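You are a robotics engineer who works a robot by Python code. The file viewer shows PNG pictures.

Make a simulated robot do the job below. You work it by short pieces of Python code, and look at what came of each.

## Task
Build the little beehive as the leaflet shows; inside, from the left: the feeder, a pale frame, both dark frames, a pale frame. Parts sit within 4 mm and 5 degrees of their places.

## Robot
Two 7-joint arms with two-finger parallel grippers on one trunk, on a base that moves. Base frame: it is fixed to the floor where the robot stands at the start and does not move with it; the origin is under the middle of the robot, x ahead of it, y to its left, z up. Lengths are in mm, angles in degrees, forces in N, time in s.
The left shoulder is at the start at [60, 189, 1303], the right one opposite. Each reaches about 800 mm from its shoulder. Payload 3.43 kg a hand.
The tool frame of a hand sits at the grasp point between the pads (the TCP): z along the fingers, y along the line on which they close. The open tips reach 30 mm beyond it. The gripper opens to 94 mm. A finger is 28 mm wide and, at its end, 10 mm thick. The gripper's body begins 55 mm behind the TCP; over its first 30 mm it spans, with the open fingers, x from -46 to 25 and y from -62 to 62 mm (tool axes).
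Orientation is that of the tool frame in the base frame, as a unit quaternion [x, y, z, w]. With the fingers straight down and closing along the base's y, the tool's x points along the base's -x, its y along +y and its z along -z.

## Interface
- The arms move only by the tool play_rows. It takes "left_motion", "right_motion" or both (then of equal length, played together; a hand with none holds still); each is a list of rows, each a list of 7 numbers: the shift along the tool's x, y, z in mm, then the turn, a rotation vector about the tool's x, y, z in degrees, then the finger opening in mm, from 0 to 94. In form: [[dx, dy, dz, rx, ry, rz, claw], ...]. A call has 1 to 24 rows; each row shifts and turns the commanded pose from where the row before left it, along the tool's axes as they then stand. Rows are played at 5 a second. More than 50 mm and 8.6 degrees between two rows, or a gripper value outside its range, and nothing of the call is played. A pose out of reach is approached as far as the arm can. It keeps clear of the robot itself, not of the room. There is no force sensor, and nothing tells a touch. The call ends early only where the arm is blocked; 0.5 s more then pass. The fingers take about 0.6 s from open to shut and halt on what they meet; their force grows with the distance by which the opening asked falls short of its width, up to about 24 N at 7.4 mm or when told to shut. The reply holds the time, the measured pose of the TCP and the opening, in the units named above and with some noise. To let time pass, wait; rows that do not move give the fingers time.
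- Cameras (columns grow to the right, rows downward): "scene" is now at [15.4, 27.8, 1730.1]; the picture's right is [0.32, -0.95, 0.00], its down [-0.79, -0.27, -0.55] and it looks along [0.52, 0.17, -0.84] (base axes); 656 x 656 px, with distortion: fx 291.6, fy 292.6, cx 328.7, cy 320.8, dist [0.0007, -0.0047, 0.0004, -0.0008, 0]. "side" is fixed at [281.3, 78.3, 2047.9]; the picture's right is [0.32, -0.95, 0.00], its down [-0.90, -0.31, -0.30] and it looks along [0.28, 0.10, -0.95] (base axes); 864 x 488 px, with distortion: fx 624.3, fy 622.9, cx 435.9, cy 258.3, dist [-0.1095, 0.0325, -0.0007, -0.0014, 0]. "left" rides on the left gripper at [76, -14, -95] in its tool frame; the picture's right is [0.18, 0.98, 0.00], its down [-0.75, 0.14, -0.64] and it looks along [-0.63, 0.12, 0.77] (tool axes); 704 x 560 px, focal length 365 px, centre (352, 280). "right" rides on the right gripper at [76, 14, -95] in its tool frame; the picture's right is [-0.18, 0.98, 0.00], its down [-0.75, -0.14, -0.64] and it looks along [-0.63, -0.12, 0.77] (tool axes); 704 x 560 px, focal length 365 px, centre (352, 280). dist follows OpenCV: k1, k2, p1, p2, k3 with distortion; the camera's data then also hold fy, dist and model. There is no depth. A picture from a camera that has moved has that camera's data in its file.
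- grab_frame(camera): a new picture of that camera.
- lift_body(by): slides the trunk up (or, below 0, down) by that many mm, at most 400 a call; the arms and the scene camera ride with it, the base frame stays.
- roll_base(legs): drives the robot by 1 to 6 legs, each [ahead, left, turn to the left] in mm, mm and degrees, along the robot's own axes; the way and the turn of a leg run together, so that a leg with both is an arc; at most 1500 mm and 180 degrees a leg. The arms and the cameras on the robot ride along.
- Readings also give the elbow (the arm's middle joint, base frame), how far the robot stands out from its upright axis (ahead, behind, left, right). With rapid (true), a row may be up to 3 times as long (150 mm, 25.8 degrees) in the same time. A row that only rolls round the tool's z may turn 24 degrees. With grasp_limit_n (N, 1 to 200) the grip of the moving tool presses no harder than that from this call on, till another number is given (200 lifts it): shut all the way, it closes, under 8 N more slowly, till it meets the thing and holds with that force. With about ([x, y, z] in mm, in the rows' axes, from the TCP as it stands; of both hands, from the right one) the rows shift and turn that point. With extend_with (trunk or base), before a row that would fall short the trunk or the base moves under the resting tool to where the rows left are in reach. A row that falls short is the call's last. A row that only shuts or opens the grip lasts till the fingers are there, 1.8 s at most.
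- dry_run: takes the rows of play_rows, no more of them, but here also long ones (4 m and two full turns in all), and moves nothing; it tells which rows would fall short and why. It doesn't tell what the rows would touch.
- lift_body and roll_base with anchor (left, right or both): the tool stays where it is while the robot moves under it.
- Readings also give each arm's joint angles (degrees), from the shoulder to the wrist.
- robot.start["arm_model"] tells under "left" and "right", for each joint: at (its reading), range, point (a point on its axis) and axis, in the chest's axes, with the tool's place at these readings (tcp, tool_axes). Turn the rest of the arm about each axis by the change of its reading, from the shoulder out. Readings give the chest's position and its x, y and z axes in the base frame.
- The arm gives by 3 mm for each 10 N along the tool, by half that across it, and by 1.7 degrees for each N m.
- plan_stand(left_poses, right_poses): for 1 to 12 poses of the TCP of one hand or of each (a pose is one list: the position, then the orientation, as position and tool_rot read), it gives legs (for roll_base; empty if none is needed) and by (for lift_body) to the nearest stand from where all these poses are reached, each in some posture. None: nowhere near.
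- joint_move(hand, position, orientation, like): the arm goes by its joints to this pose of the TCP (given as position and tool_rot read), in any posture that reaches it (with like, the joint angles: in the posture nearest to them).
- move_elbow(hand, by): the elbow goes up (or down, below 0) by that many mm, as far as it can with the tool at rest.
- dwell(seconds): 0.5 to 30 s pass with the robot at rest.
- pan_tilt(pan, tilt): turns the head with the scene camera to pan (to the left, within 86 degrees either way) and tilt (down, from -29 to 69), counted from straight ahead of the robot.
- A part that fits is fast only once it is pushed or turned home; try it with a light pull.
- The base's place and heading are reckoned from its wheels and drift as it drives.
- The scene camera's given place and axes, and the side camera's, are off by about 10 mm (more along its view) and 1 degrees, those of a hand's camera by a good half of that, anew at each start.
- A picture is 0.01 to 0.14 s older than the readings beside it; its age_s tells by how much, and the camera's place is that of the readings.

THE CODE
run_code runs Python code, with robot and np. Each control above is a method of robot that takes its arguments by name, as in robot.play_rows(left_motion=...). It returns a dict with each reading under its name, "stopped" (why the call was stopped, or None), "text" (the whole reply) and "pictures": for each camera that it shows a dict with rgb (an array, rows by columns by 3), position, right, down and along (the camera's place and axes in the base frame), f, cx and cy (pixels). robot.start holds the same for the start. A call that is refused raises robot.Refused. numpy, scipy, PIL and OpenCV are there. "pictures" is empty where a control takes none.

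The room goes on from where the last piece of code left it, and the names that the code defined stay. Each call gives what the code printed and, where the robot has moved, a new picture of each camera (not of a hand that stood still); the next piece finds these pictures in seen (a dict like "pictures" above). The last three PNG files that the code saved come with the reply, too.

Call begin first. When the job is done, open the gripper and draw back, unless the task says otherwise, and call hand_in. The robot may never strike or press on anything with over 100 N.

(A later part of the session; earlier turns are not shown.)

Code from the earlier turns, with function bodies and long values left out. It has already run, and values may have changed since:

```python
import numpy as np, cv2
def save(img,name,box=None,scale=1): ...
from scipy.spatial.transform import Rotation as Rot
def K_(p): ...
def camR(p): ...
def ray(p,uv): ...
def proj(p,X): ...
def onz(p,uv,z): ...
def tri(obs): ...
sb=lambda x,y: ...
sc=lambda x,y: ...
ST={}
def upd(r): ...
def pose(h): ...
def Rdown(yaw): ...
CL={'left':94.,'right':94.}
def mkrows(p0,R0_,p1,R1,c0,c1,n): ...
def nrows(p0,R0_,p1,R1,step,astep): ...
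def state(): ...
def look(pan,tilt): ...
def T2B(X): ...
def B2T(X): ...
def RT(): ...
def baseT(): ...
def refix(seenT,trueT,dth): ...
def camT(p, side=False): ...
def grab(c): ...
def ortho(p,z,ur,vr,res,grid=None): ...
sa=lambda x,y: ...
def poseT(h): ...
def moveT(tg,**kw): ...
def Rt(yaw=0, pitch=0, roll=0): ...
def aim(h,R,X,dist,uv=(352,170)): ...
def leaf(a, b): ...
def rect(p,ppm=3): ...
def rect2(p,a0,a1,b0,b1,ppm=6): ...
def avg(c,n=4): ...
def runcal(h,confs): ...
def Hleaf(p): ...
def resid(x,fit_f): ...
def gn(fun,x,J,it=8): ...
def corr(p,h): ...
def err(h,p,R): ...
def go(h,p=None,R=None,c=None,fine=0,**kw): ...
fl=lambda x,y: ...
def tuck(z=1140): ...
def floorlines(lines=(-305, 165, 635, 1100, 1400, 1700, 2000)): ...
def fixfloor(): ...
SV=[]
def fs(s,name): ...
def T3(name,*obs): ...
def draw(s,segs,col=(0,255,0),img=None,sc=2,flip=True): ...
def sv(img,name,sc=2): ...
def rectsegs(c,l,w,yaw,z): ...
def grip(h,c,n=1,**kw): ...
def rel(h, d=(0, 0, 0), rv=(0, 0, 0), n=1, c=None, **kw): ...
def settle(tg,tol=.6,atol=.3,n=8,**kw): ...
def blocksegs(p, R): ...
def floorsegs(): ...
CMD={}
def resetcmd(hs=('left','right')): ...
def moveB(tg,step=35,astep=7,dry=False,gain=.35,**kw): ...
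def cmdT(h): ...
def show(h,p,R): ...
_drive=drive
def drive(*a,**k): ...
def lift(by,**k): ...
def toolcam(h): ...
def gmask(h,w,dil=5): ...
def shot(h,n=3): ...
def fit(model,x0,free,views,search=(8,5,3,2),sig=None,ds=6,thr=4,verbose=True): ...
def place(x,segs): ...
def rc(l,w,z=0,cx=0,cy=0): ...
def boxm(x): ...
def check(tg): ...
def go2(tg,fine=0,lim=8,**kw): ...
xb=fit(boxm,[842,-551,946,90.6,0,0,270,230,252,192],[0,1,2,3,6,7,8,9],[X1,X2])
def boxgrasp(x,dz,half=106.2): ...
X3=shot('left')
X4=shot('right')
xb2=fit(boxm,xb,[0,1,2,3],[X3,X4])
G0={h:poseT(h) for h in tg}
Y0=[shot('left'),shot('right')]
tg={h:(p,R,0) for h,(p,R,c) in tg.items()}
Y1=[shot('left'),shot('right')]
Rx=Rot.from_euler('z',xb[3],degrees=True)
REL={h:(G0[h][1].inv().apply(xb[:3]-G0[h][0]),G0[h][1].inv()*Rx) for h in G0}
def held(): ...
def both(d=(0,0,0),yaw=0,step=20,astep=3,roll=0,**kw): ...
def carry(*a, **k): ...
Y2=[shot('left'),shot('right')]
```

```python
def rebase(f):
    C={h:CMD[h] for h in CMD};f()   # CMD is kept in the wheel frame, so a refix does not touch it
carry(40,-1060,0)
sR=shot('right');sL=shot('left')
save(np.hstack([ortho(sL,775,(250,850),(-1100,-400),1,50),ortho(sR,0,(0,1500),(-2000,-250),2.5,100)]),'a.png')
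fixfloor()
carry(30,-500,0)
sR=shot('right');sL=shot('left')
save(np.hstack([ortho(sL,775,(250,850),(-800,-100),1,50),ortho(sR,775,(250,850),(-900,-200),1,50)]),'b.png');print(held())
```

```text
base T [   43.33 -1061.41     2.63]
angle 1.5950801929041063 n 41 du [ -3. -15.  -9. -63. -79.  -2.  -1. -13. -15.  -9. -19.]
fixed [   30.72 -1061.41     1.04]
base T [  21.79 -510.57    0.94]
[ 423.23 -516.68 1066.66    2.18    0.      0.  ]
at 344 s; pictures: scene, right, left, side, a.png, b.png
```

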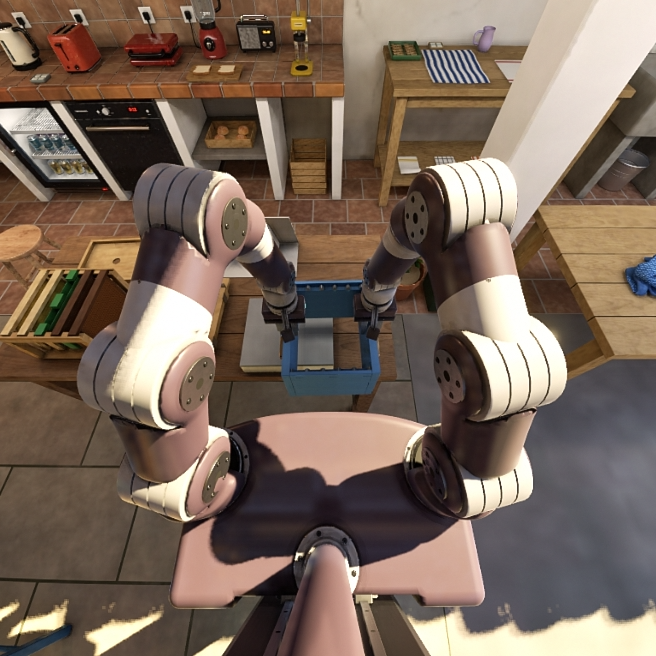

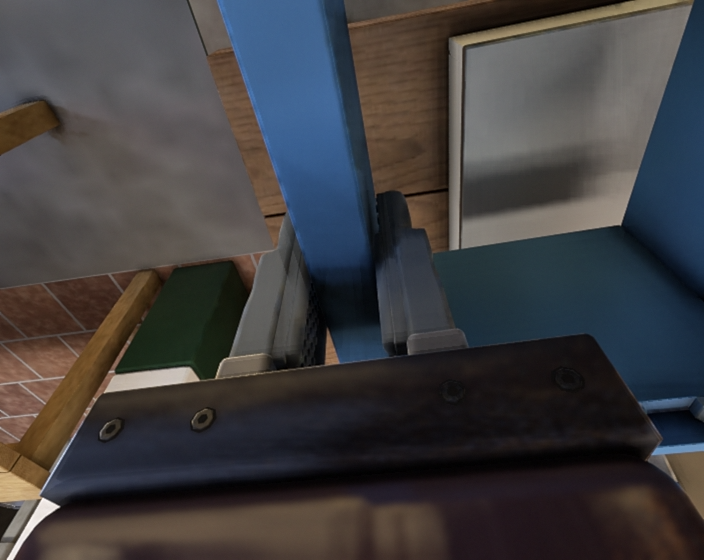

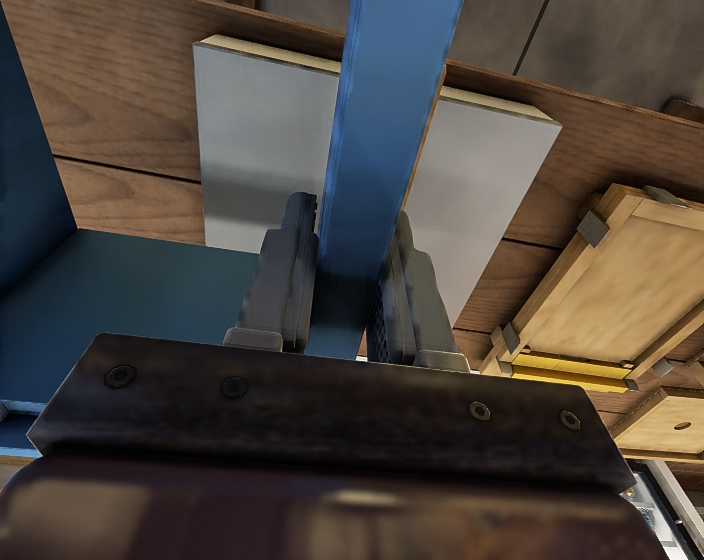

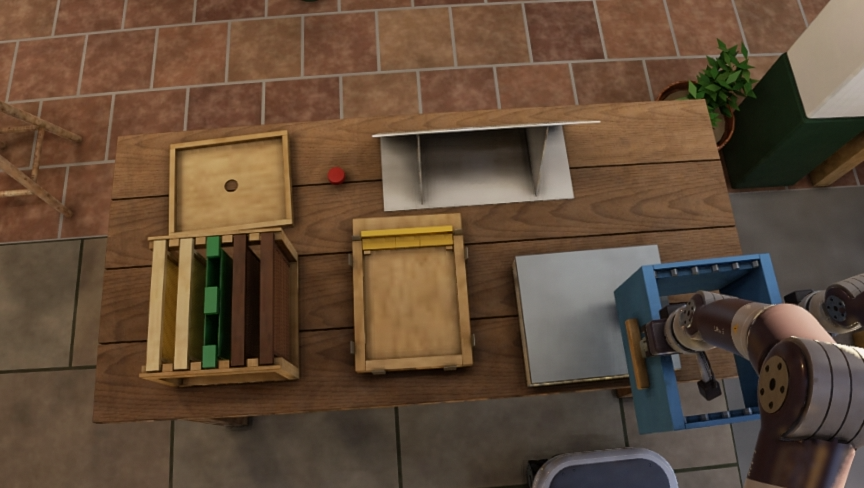

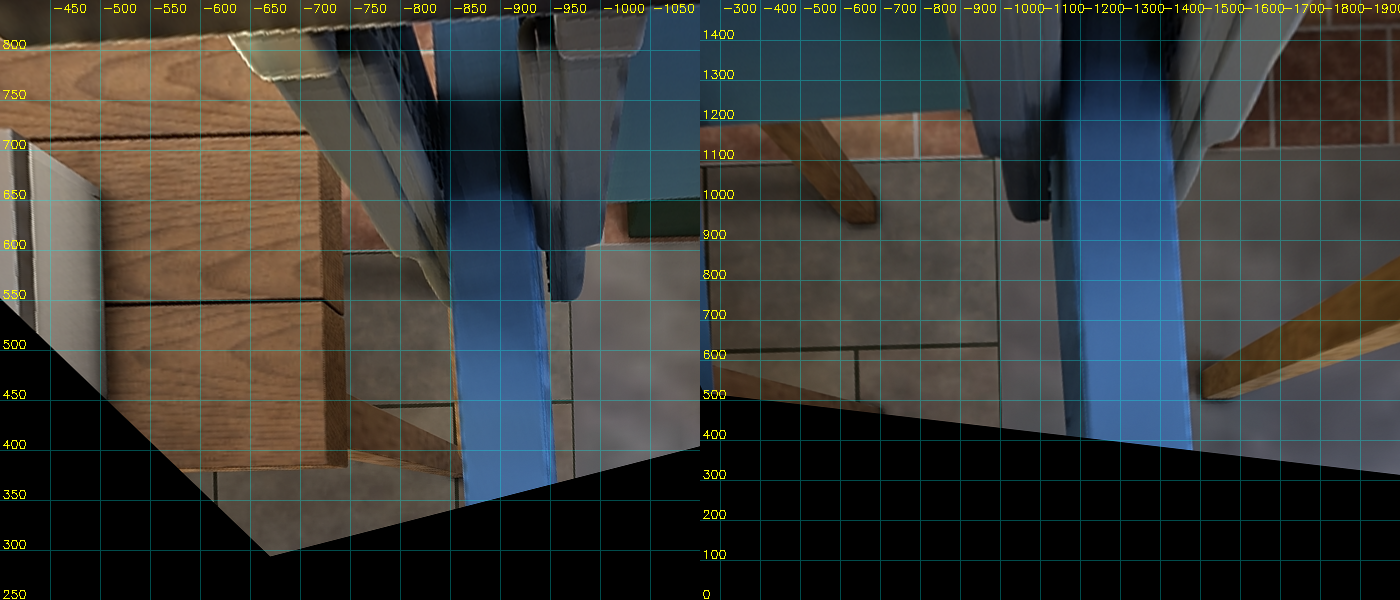

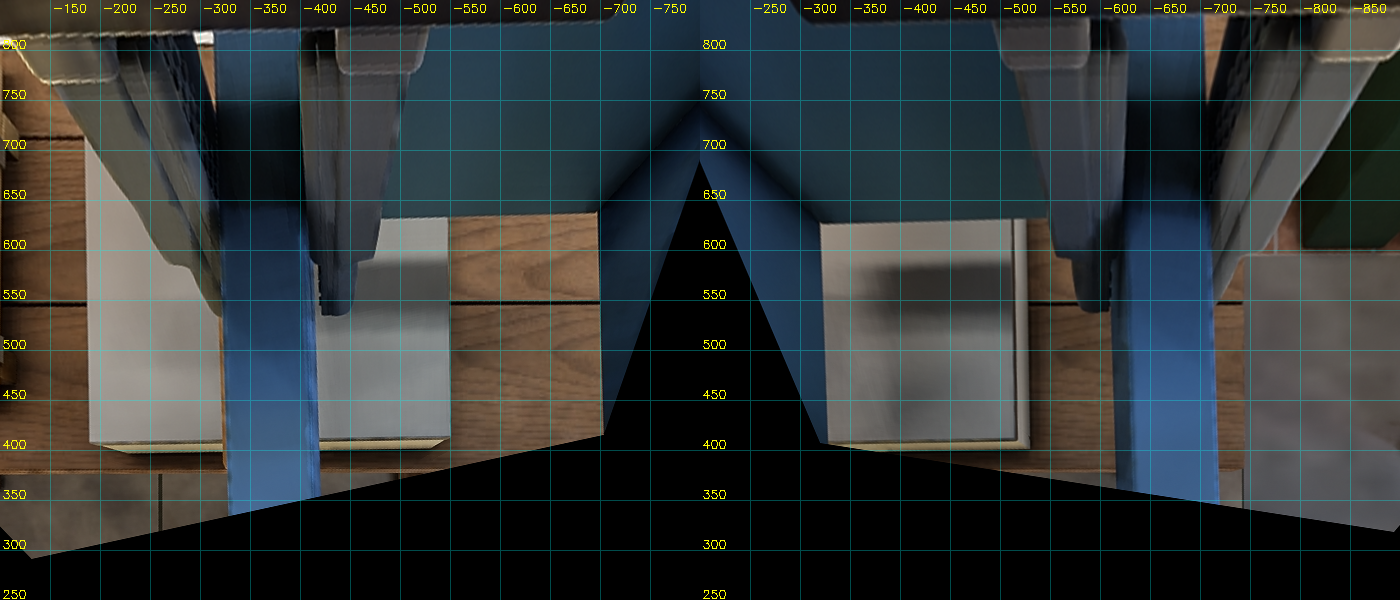

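```python
carry(30,-5,0)
carry(170,-5,0)
print(held())
def cub(x,c,sz):
    R=Rot.from_euler('ZYX',x[3:6],degrees=True)
    return [x[:3]+R.apply(np.array(c)+np.array(sz)*[a,b,d]/2) for a in(-1,1) for b in(-1,1) for d in(-1,1)]
def occl(s,cubs,dil=4):
    m=np.zeros(s['rgb'].shape[:2],np.uint8);Rm=camR(s)
    for P_ in cubs:
        P_=np.array(P_);pts=np.array([a+t*(b-a) for i,a in enumerate(P_) for b in P_[i+1:] for t in np.linspace(0,1,15)])
        c=(pts-s['position'])@Rm;pts=pts[c[:,2]>15]
        if len(pts)>2: cv2.fillConvexPoly(m,cv2.convexHull(np.clip(proj(s,pts),-2e4,2e4).round().astype(np.int32)),255)
    q=dict(s);q['mask']=np.minimum(s.get('mask',255-0*m),255-cv2.dilate(m,np.ones((2*dil+1,)*2,np.uint8)));return q
def boxcubs(x): return [cub(x,(0,sg*106.2,-85),(273.5,19.6,170)) for sg in(1,-1)]+[cub(x,(sg*127,0,-85),(19.6,232,170)) for sg in(1,-1)]+[cub(x,(0,sg*125,-72),(120,18,18)) for sg in(1,-1)]
def floorm(x):
    L,Wd,t=x[6:9]
    return place(x,[((-L/2,sg*Wd/2,0),(L/2,sg*Wd/2,0)) for sg in(1,-1)]+[((-L/2+t,sg*(Wd/2-t),0),(L/2,sg*(Wd/2-t),0)) for sg in(1,-1)]+[((-L/2,-Wd/2,0),(-L/2,Wd/2,0)),((-L/2+t,-Wd/2+t,0),(-L/2+t,Wd/2-t,0))]+[((L/2,sg*Wd/2,0),(L/2,sg*(Wd/2-t),0)) for sg in(1,-1)])
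for i,s in enumerate(SV): s['mask']=gmask('left' if i<3 else 'right',94)
xf0=fit(floorm,[585.5,.5,825,-.55,0,0,272,231,19.6],[0,1,2,3,6,7,8],SV,ds=4)
hb=held();Z1=[occl(shot(h),boxcubs(hb)) for h in('left','right')]
for s,n in zip(Z1,'ab'):
    im=draw(s,floorm(xf0));im=draw(s,place(hb,rc(234.5,193,-170)),(255,0,255),im);sv(im,n+'.png')
```

```text
base T [35.8  -7.77 -0.06]
base T [162.3   -4.12   0.14]
[ 566.42  -11.44 1065.41    1.5     0.      0.08]
fit [585.15   0.5  825.76  -0.61   0.     0.   270.44 230.07  19.69] n 898 inl 748 med 0.25
at 349 s; pictures: scene, right, left, side, a.png, b.png
```

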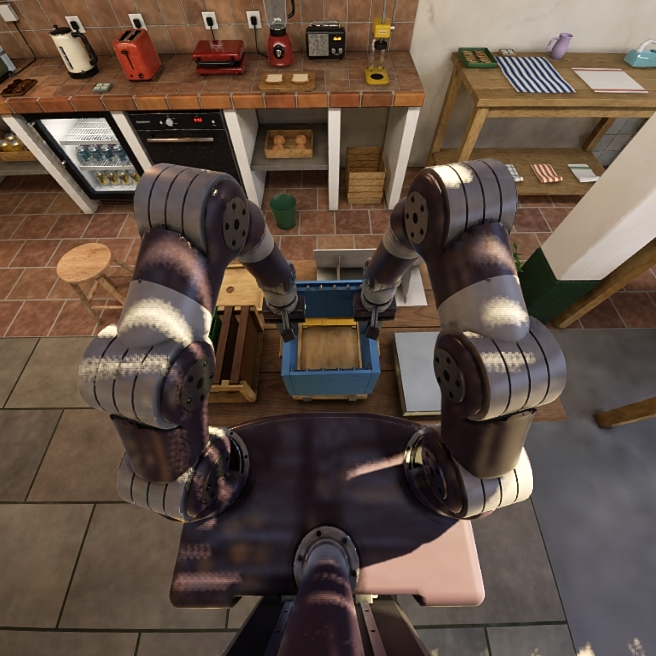

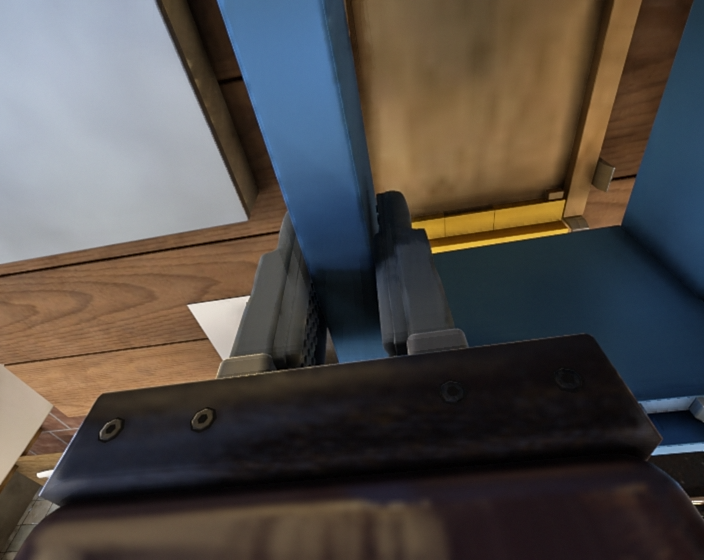

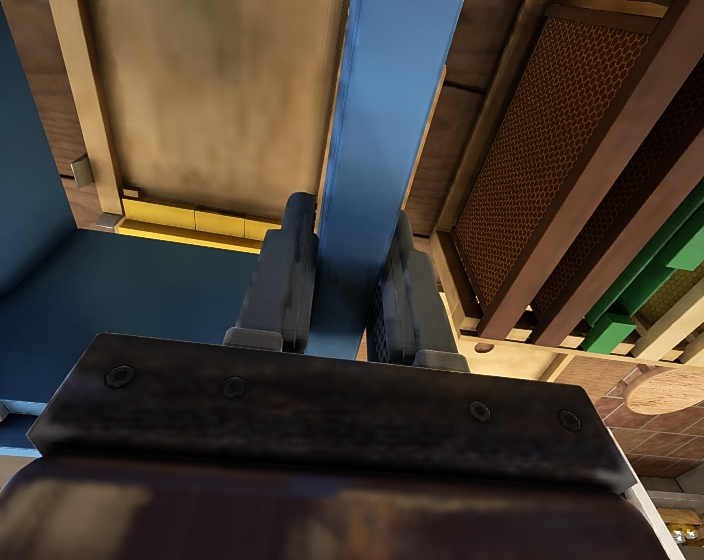

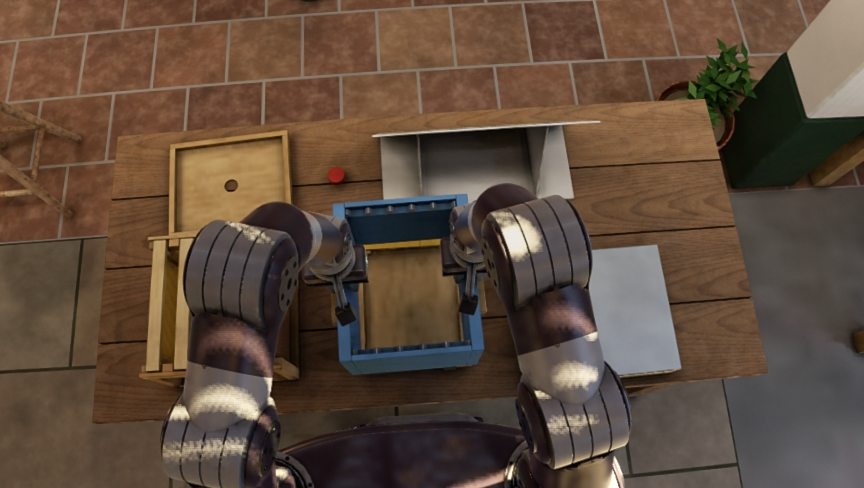

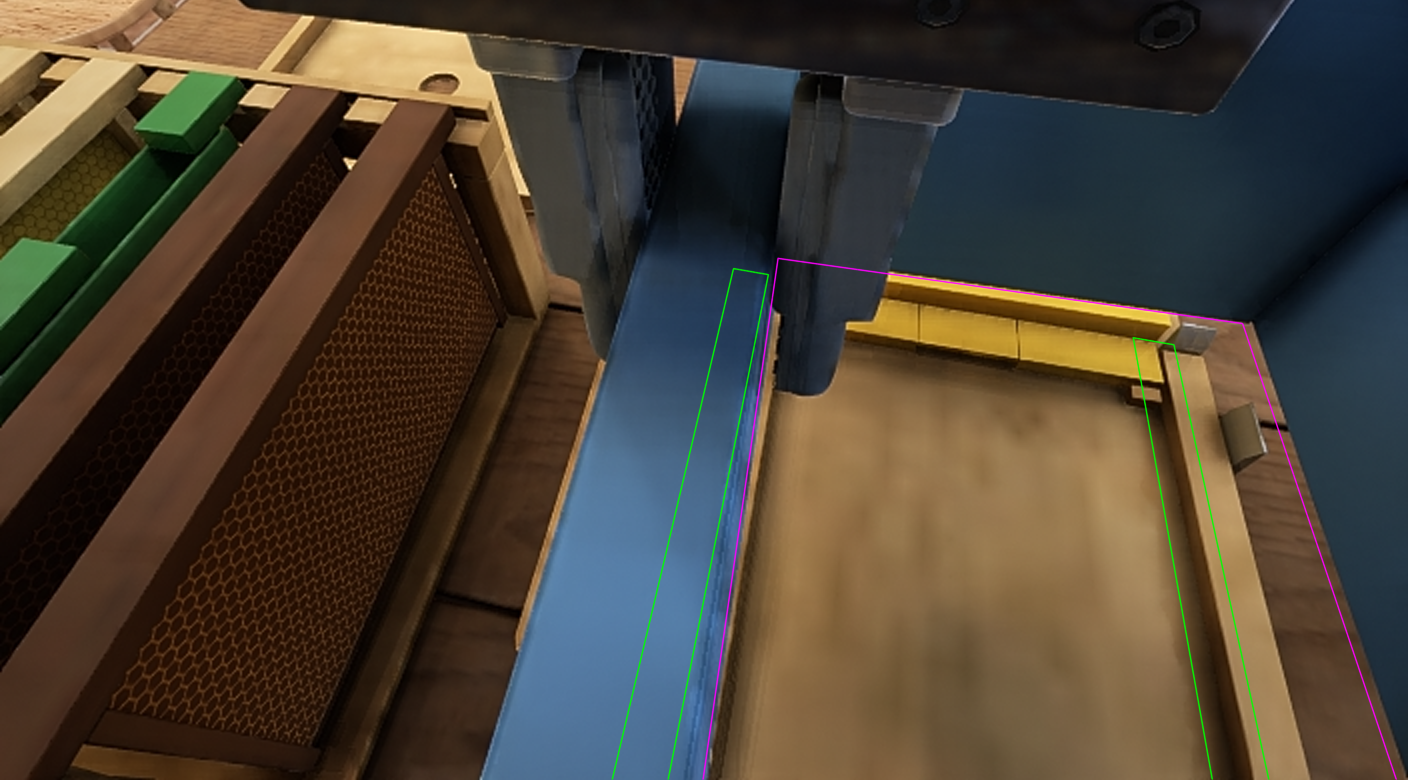

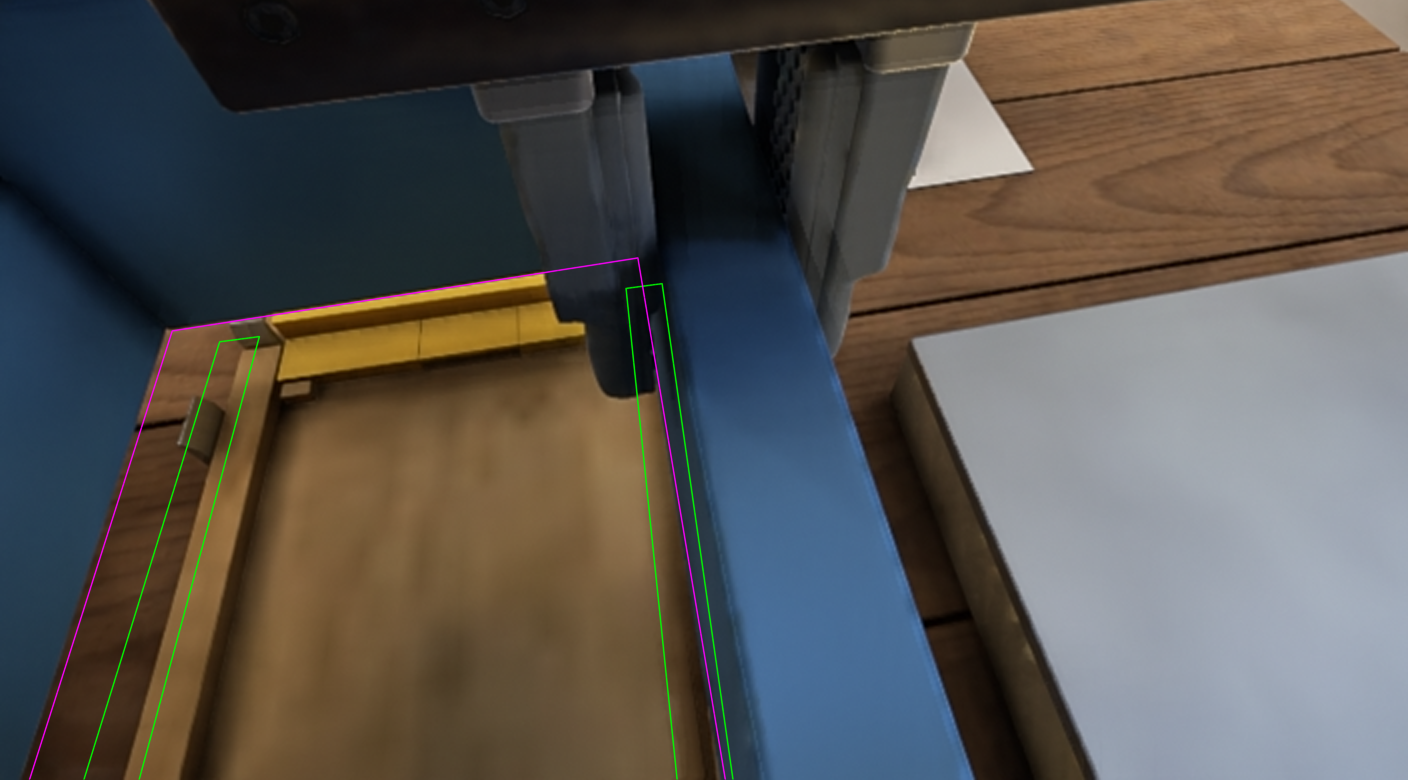

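```python
x0=xf0.copy();x0[:2]+=[-5,-13]
xf=fit(floorm,x0,[0,1,3],Z1,ds=2,search=(6,4,2,2))
xfz=fit(floorm,xf,[0,1,2,3],Z1,ds=2,search=(3,2,2))
for s,n in zip(Z1,'ab'): sv(draw(s,floorm(xf)),n+'.png')
def boxbot(x): return place(x,rc(x[6],x[7],-170))
print(hb)
xh=fit(boxbot,np.r_[hb,234.5,193],[0,1,2,3],[shot('left'),shot('right')],ds=3,search=(4,3,2),thr=6)
```

```text
fit [579.11 -13.5  825.76  -0.14   0.     0.   270.44 230.07  19.69] n 400 inl 387 med 0.25
fit [578.92 -13.51 826.03  -0.12   0.     0.   270.44 230.07  19.69] n 398 inl 386 med 0.01
[ 566.42  -11.44 1065.41    1.5     0.      0.08]
fit [ 565.48  -10.36 1067.23    1.47    0.      0.08  234.5   193.  ] n 181 inl 172 med 0.21
at 349 s; pictures: a.png, b.png
```

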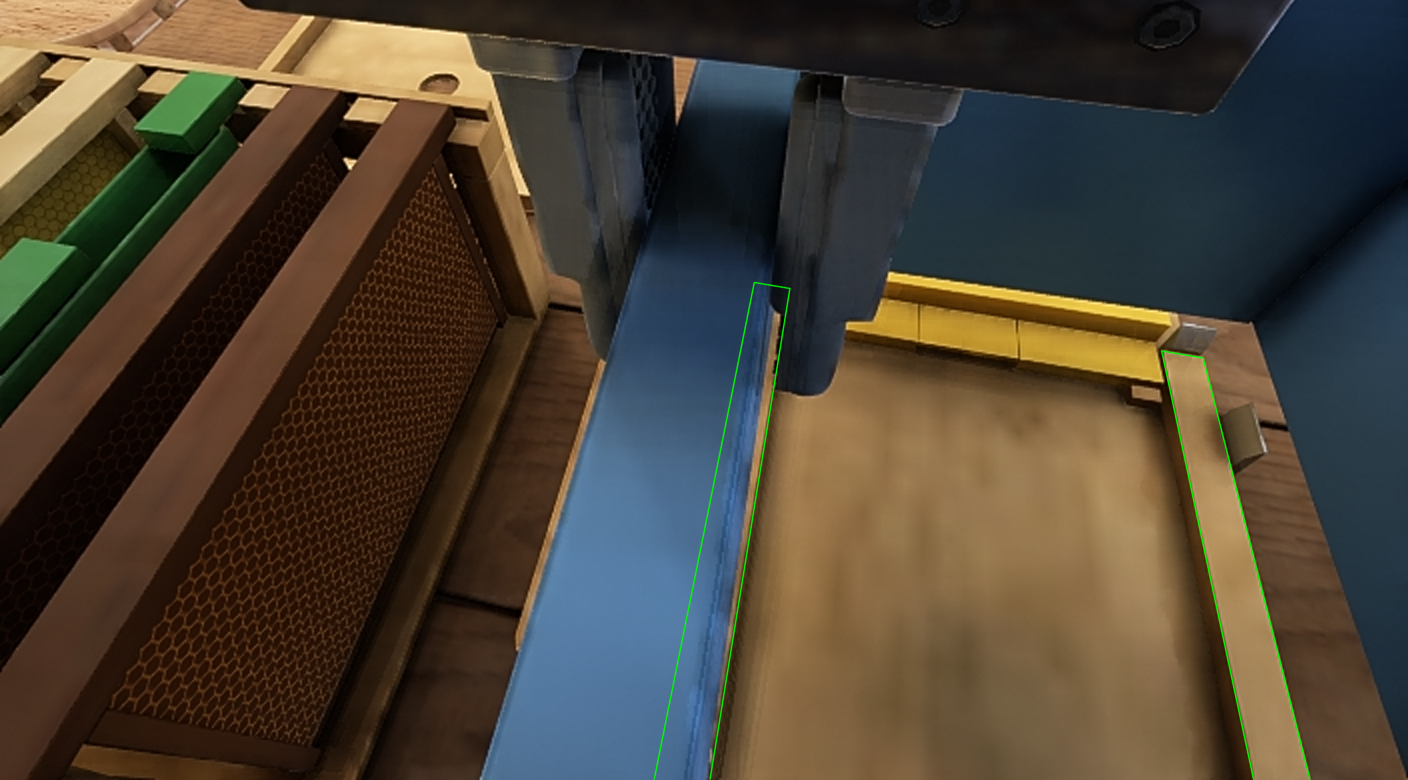

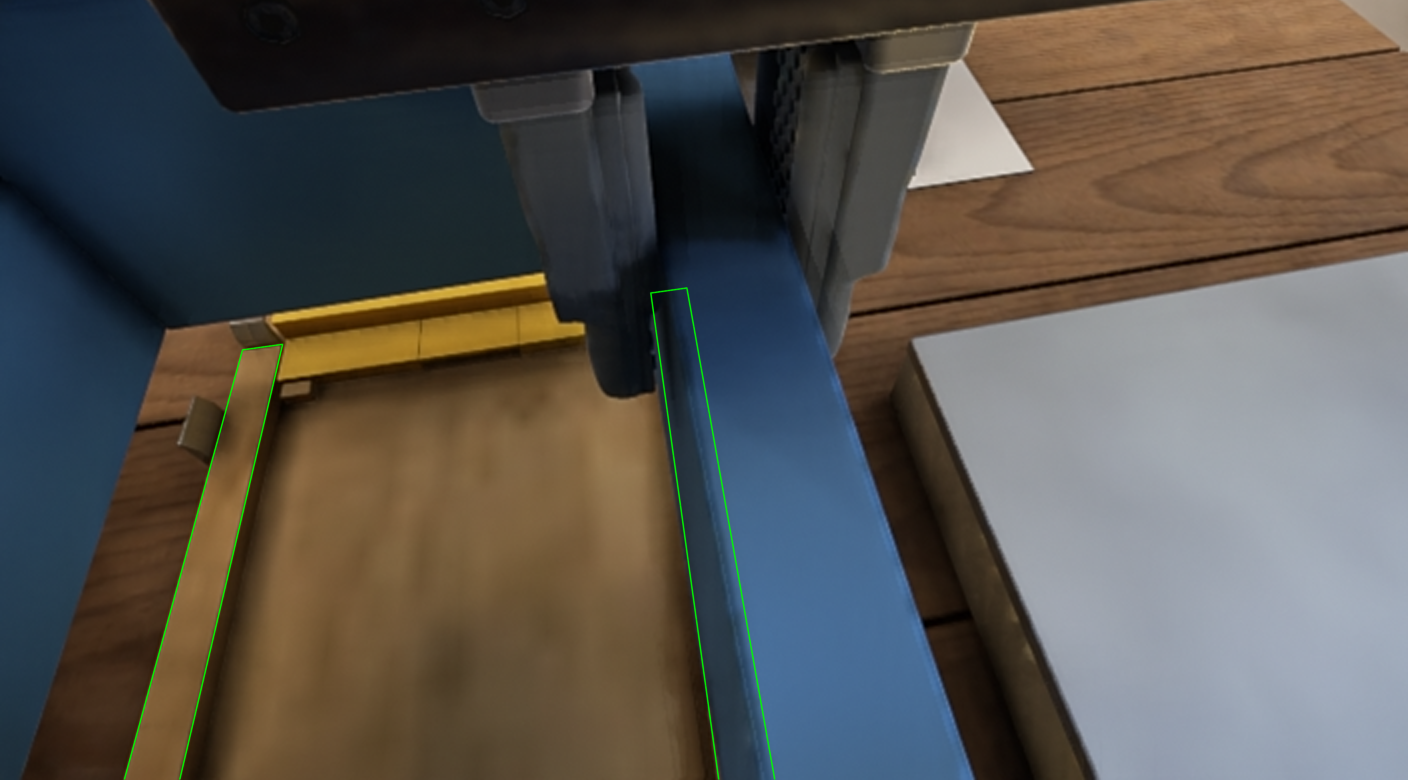

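```python
refix(xf[:2],(585,0),xf[3]);FL=np.r_[585,0,825.8,0,0,0,xf0[6:]]
def boxto(u,v,z,yaw=0,**k):
    h=held();both(np.array([u,v,z])-h[:3],yaw-h[3],**k);h=held();print('box',h);return h
boxto(584.3,-.5,1040,step=10)
boxto(584.3,-.5,1020,step=10)
hb=held();Z1=[occl(shot(h),boxcubs(hb)) for h in('left','right')]
xf=fit(floorm,FL,[0,1,3],Z1,ds=2,search=(3,2,2))
Z2=[shot('left'),shot('right')]
xh=fit(boxbot,np.r_[hb,234.5,193],[0,1,2,3],Z2,ds=3,search=(3,2),thr=6)
for s,n in zip(Z1,'ab'):
    im=draw(s,floorm(FL));im=draw(s,boxbot(xh),(255,0,255),im);sv(im,n+'.png')
sd=shot('side');save(sd['rgb'],'c.png',(300,170,520,400),5)
```

```text
box [ 582.21    1.2  1040.46    0.61    0.      0.11]
box [ 585.23   -1.29 1019.76   -0.76    0.     -0.16]
fit [585.01  -0.61 825.8    0.21   0.     0.   270.44 230.07  19.69] n 82 inl 77 med 0.21
fit [ 583.51   -0.06 1021.79   -0.74    0.     -0.16  234.5   193.  ] n 250 inl 245 med 0.24
at 351 s; pictures: scene, right, left, side, a.png, b.png, c.png
```

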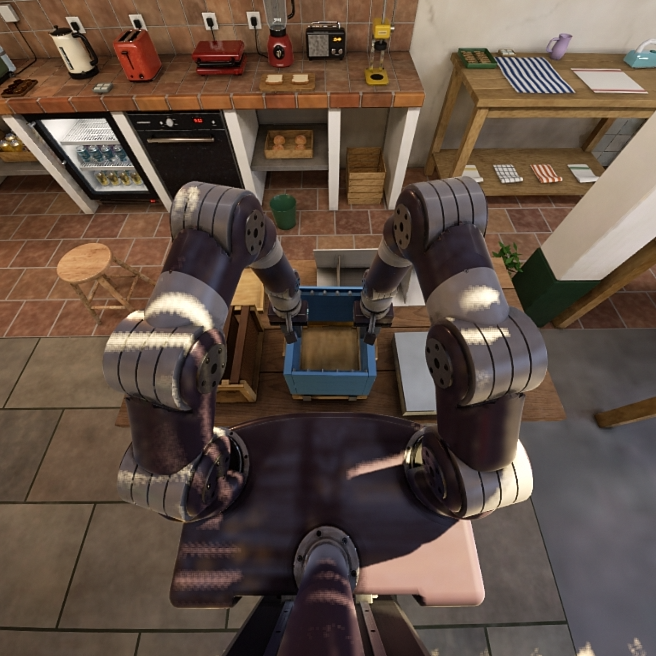

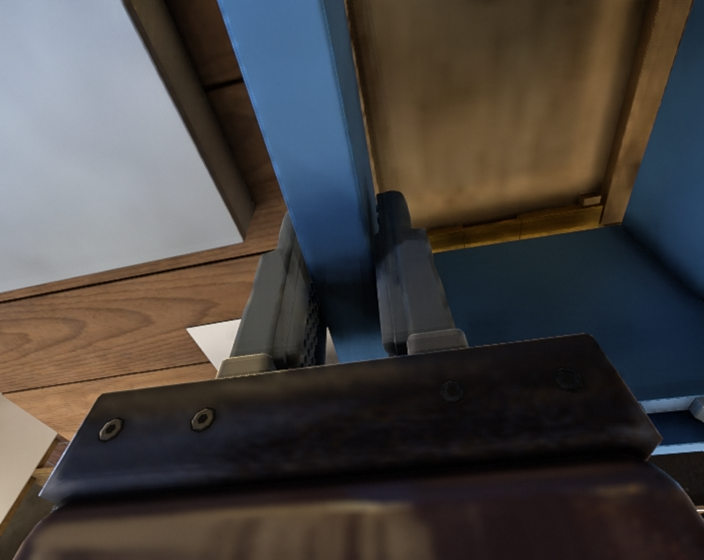

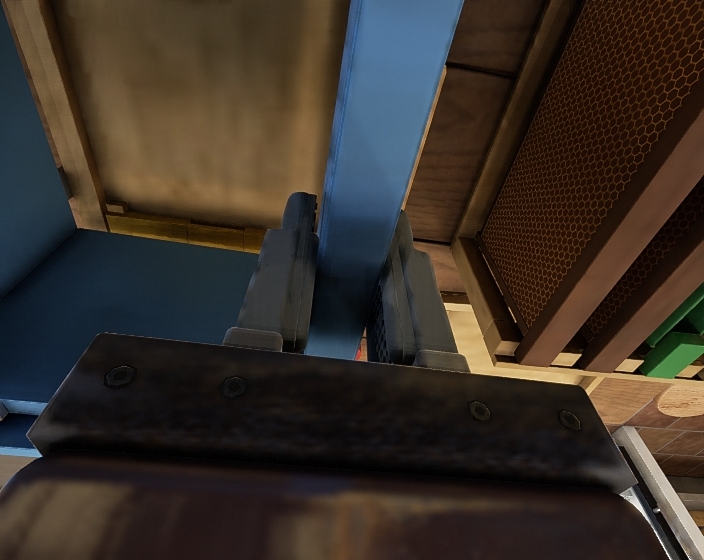

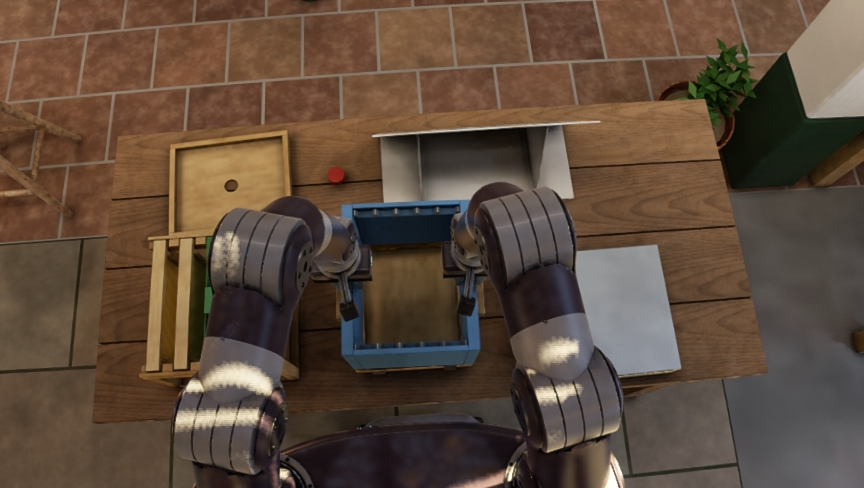

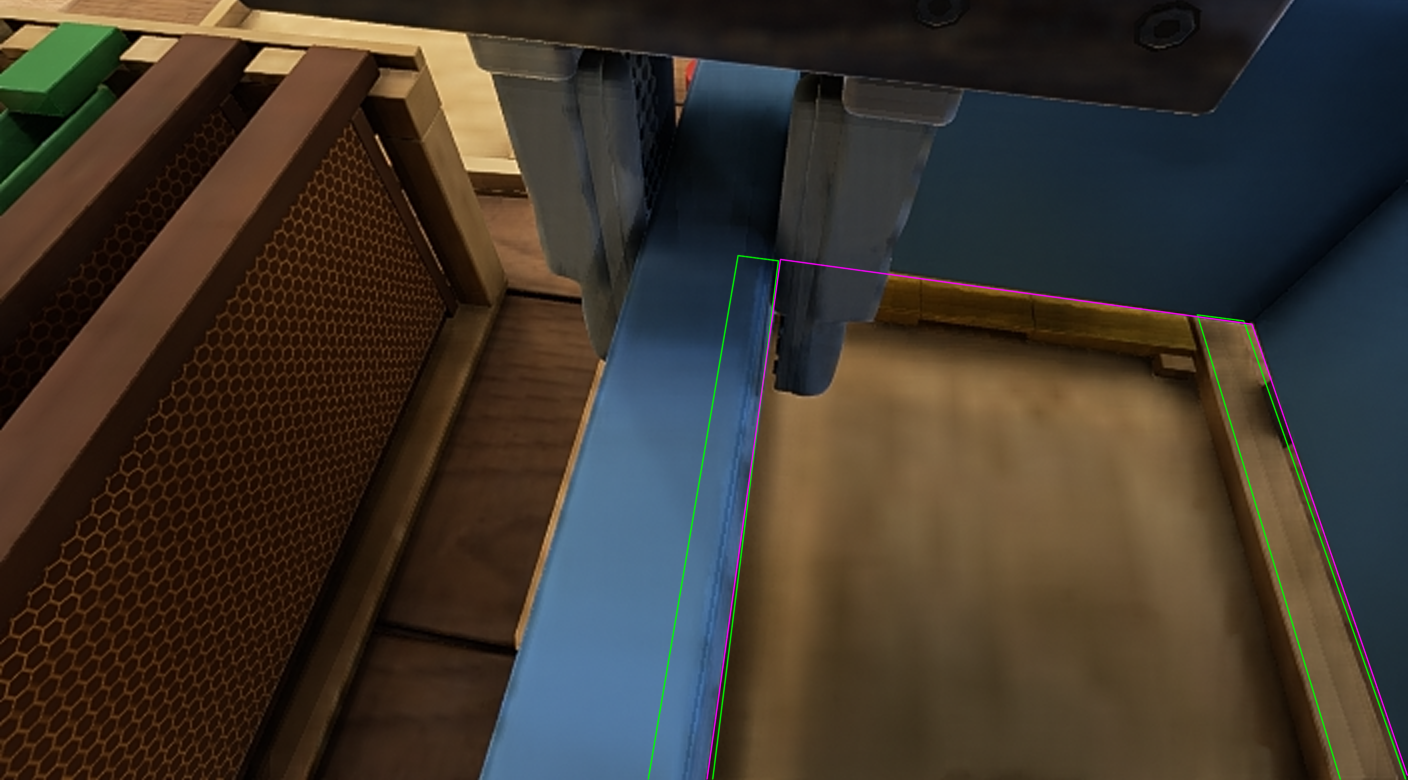

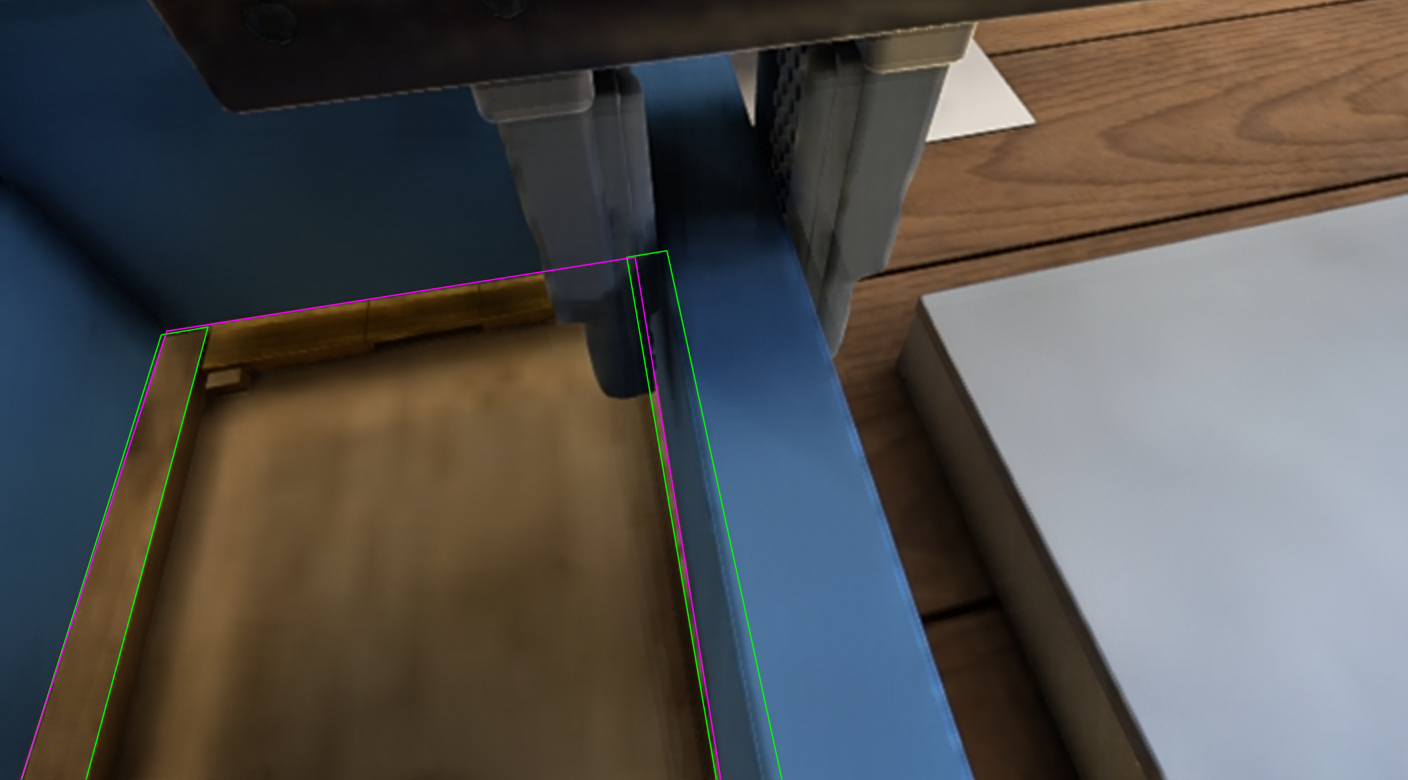

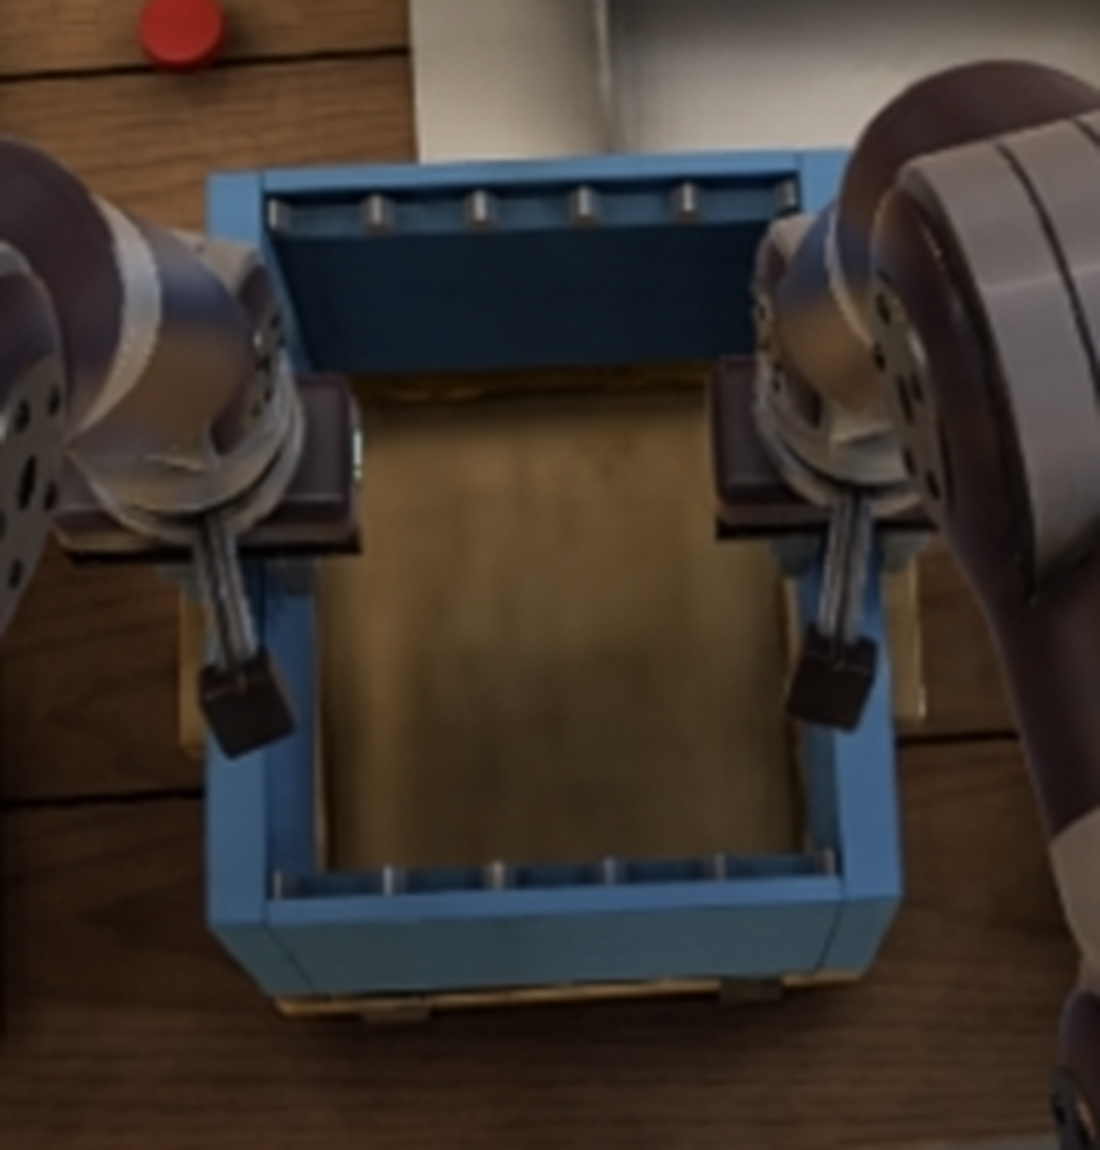

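```python
def rep():
    o=[poseT(h)[0]-cmdT(h)[0] for h in('left','right')];print('box',held(),'offL',o[0],'offR',o[1],ST['left_grip_width'],ST['right_grip_width'])
rep()
both((-1.3,0,-5),.5,step=3);rep()
for dz in(-6,-6,-5,-4):
    both((0,0,dz),0,step=3);rep()
Z2=[shot('left'),shot('right')]
save(np.hstack([np.clip((s['rgb'][:400][::-1,::-1]/255.)**.7*255,0,255).astype(np.uint8) for s in Z2]),'a.png')
```

```text
box [ 585.23   -1.29 1019.76   -0.76    0.     -0.16] offL [-3.05 -0.19 -3.75] offR [-4.13  2.74 -1.56] 24.5 24.6
box [ 584.06   -0.64 1014.56   -0.57    0.      0.27] offL [-2.34  0.4  -3.15] offR [-4.58  3.51 -2.56] 24.5 24.6
box [ 583.85   -1.25 1008.41    0.13    0.      0.52] offL [-3.83  0.28 -2.85] offR [-3.53  2.37 -3.16] 24.5 24.6
box [ 584.92   -1.27 1004.11    0.22    0.     -0.14] offL [-2.9   0.64 -2.35] offR [-2.27  1.93 -0.26] 24.5 24.6
box [583.85  -1.92 999.01   0.33   0.     0.03] offL [-4.14 -0.59 -2.15] offR [-3.07  1.97 -0.66] 24.5 24.6
box [584.48  -1.61 994.21   0.33   0.     0.25] offL [-3.54 -0.38 -2.55] offR [-2.5   2.32 -1.86] 24.5 24.6
at 355 s; pictures: scene, right, left, side, a.png
```

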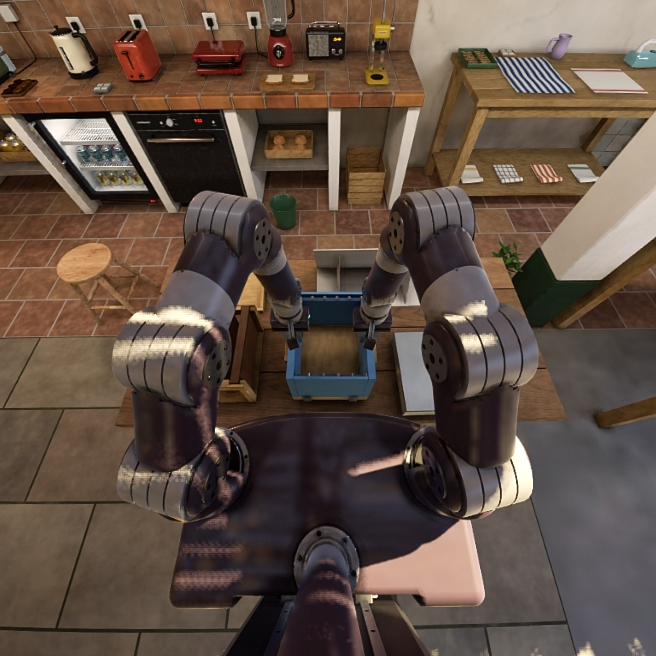

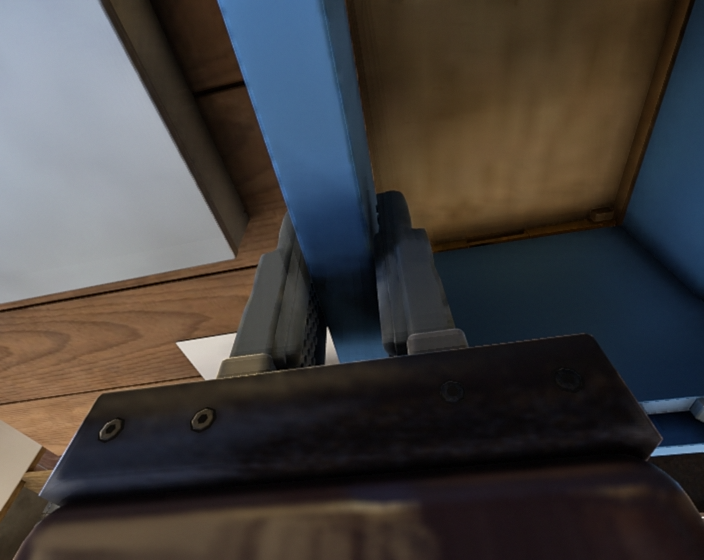

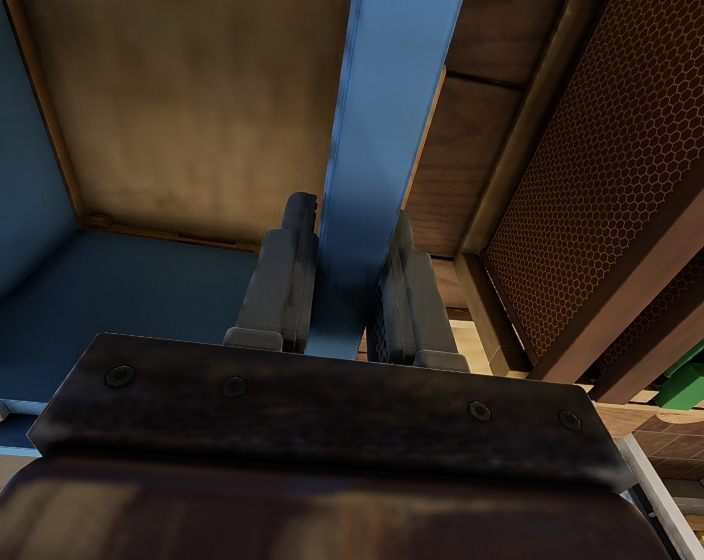

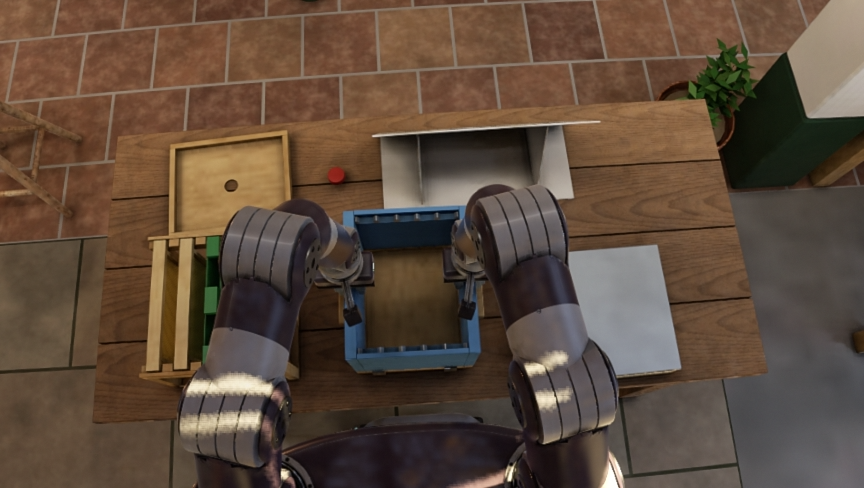

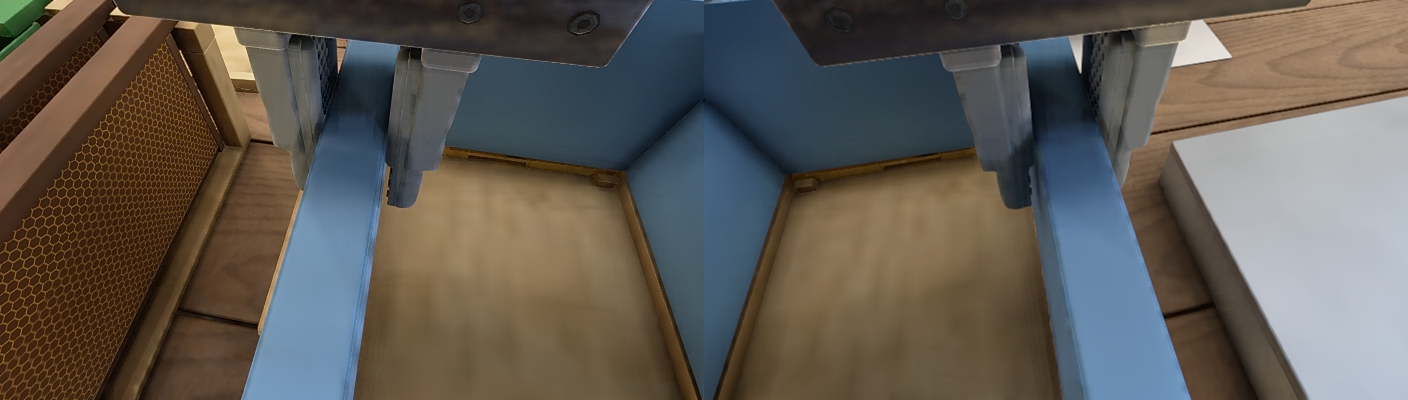

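```python
for dz in(-2,-2,-1.5):
    both((0,0,dz),0,step=3);rep()
```

```text
box [584.66  -1.38 993.71   0.17   0.    -0.14] offL [-3.12 -0.28 -1.75] offR [-2.65  2.65  0.34] 24.5 24.6
box [584.28  -0.55 991.96   0.19   0.    -0.11] offL [-3.55  1.29 -1.45] offR [-3.01  2.64  0.54] 24.5 24.6
box [584.26  -0.56 991.96   0.19   0.    -0.11] offL [-3.55  1.29  0.05] offR [-3.01  2.64  2.04] 24.5 24.6
at 356 s; pictures: scene, left, side
```

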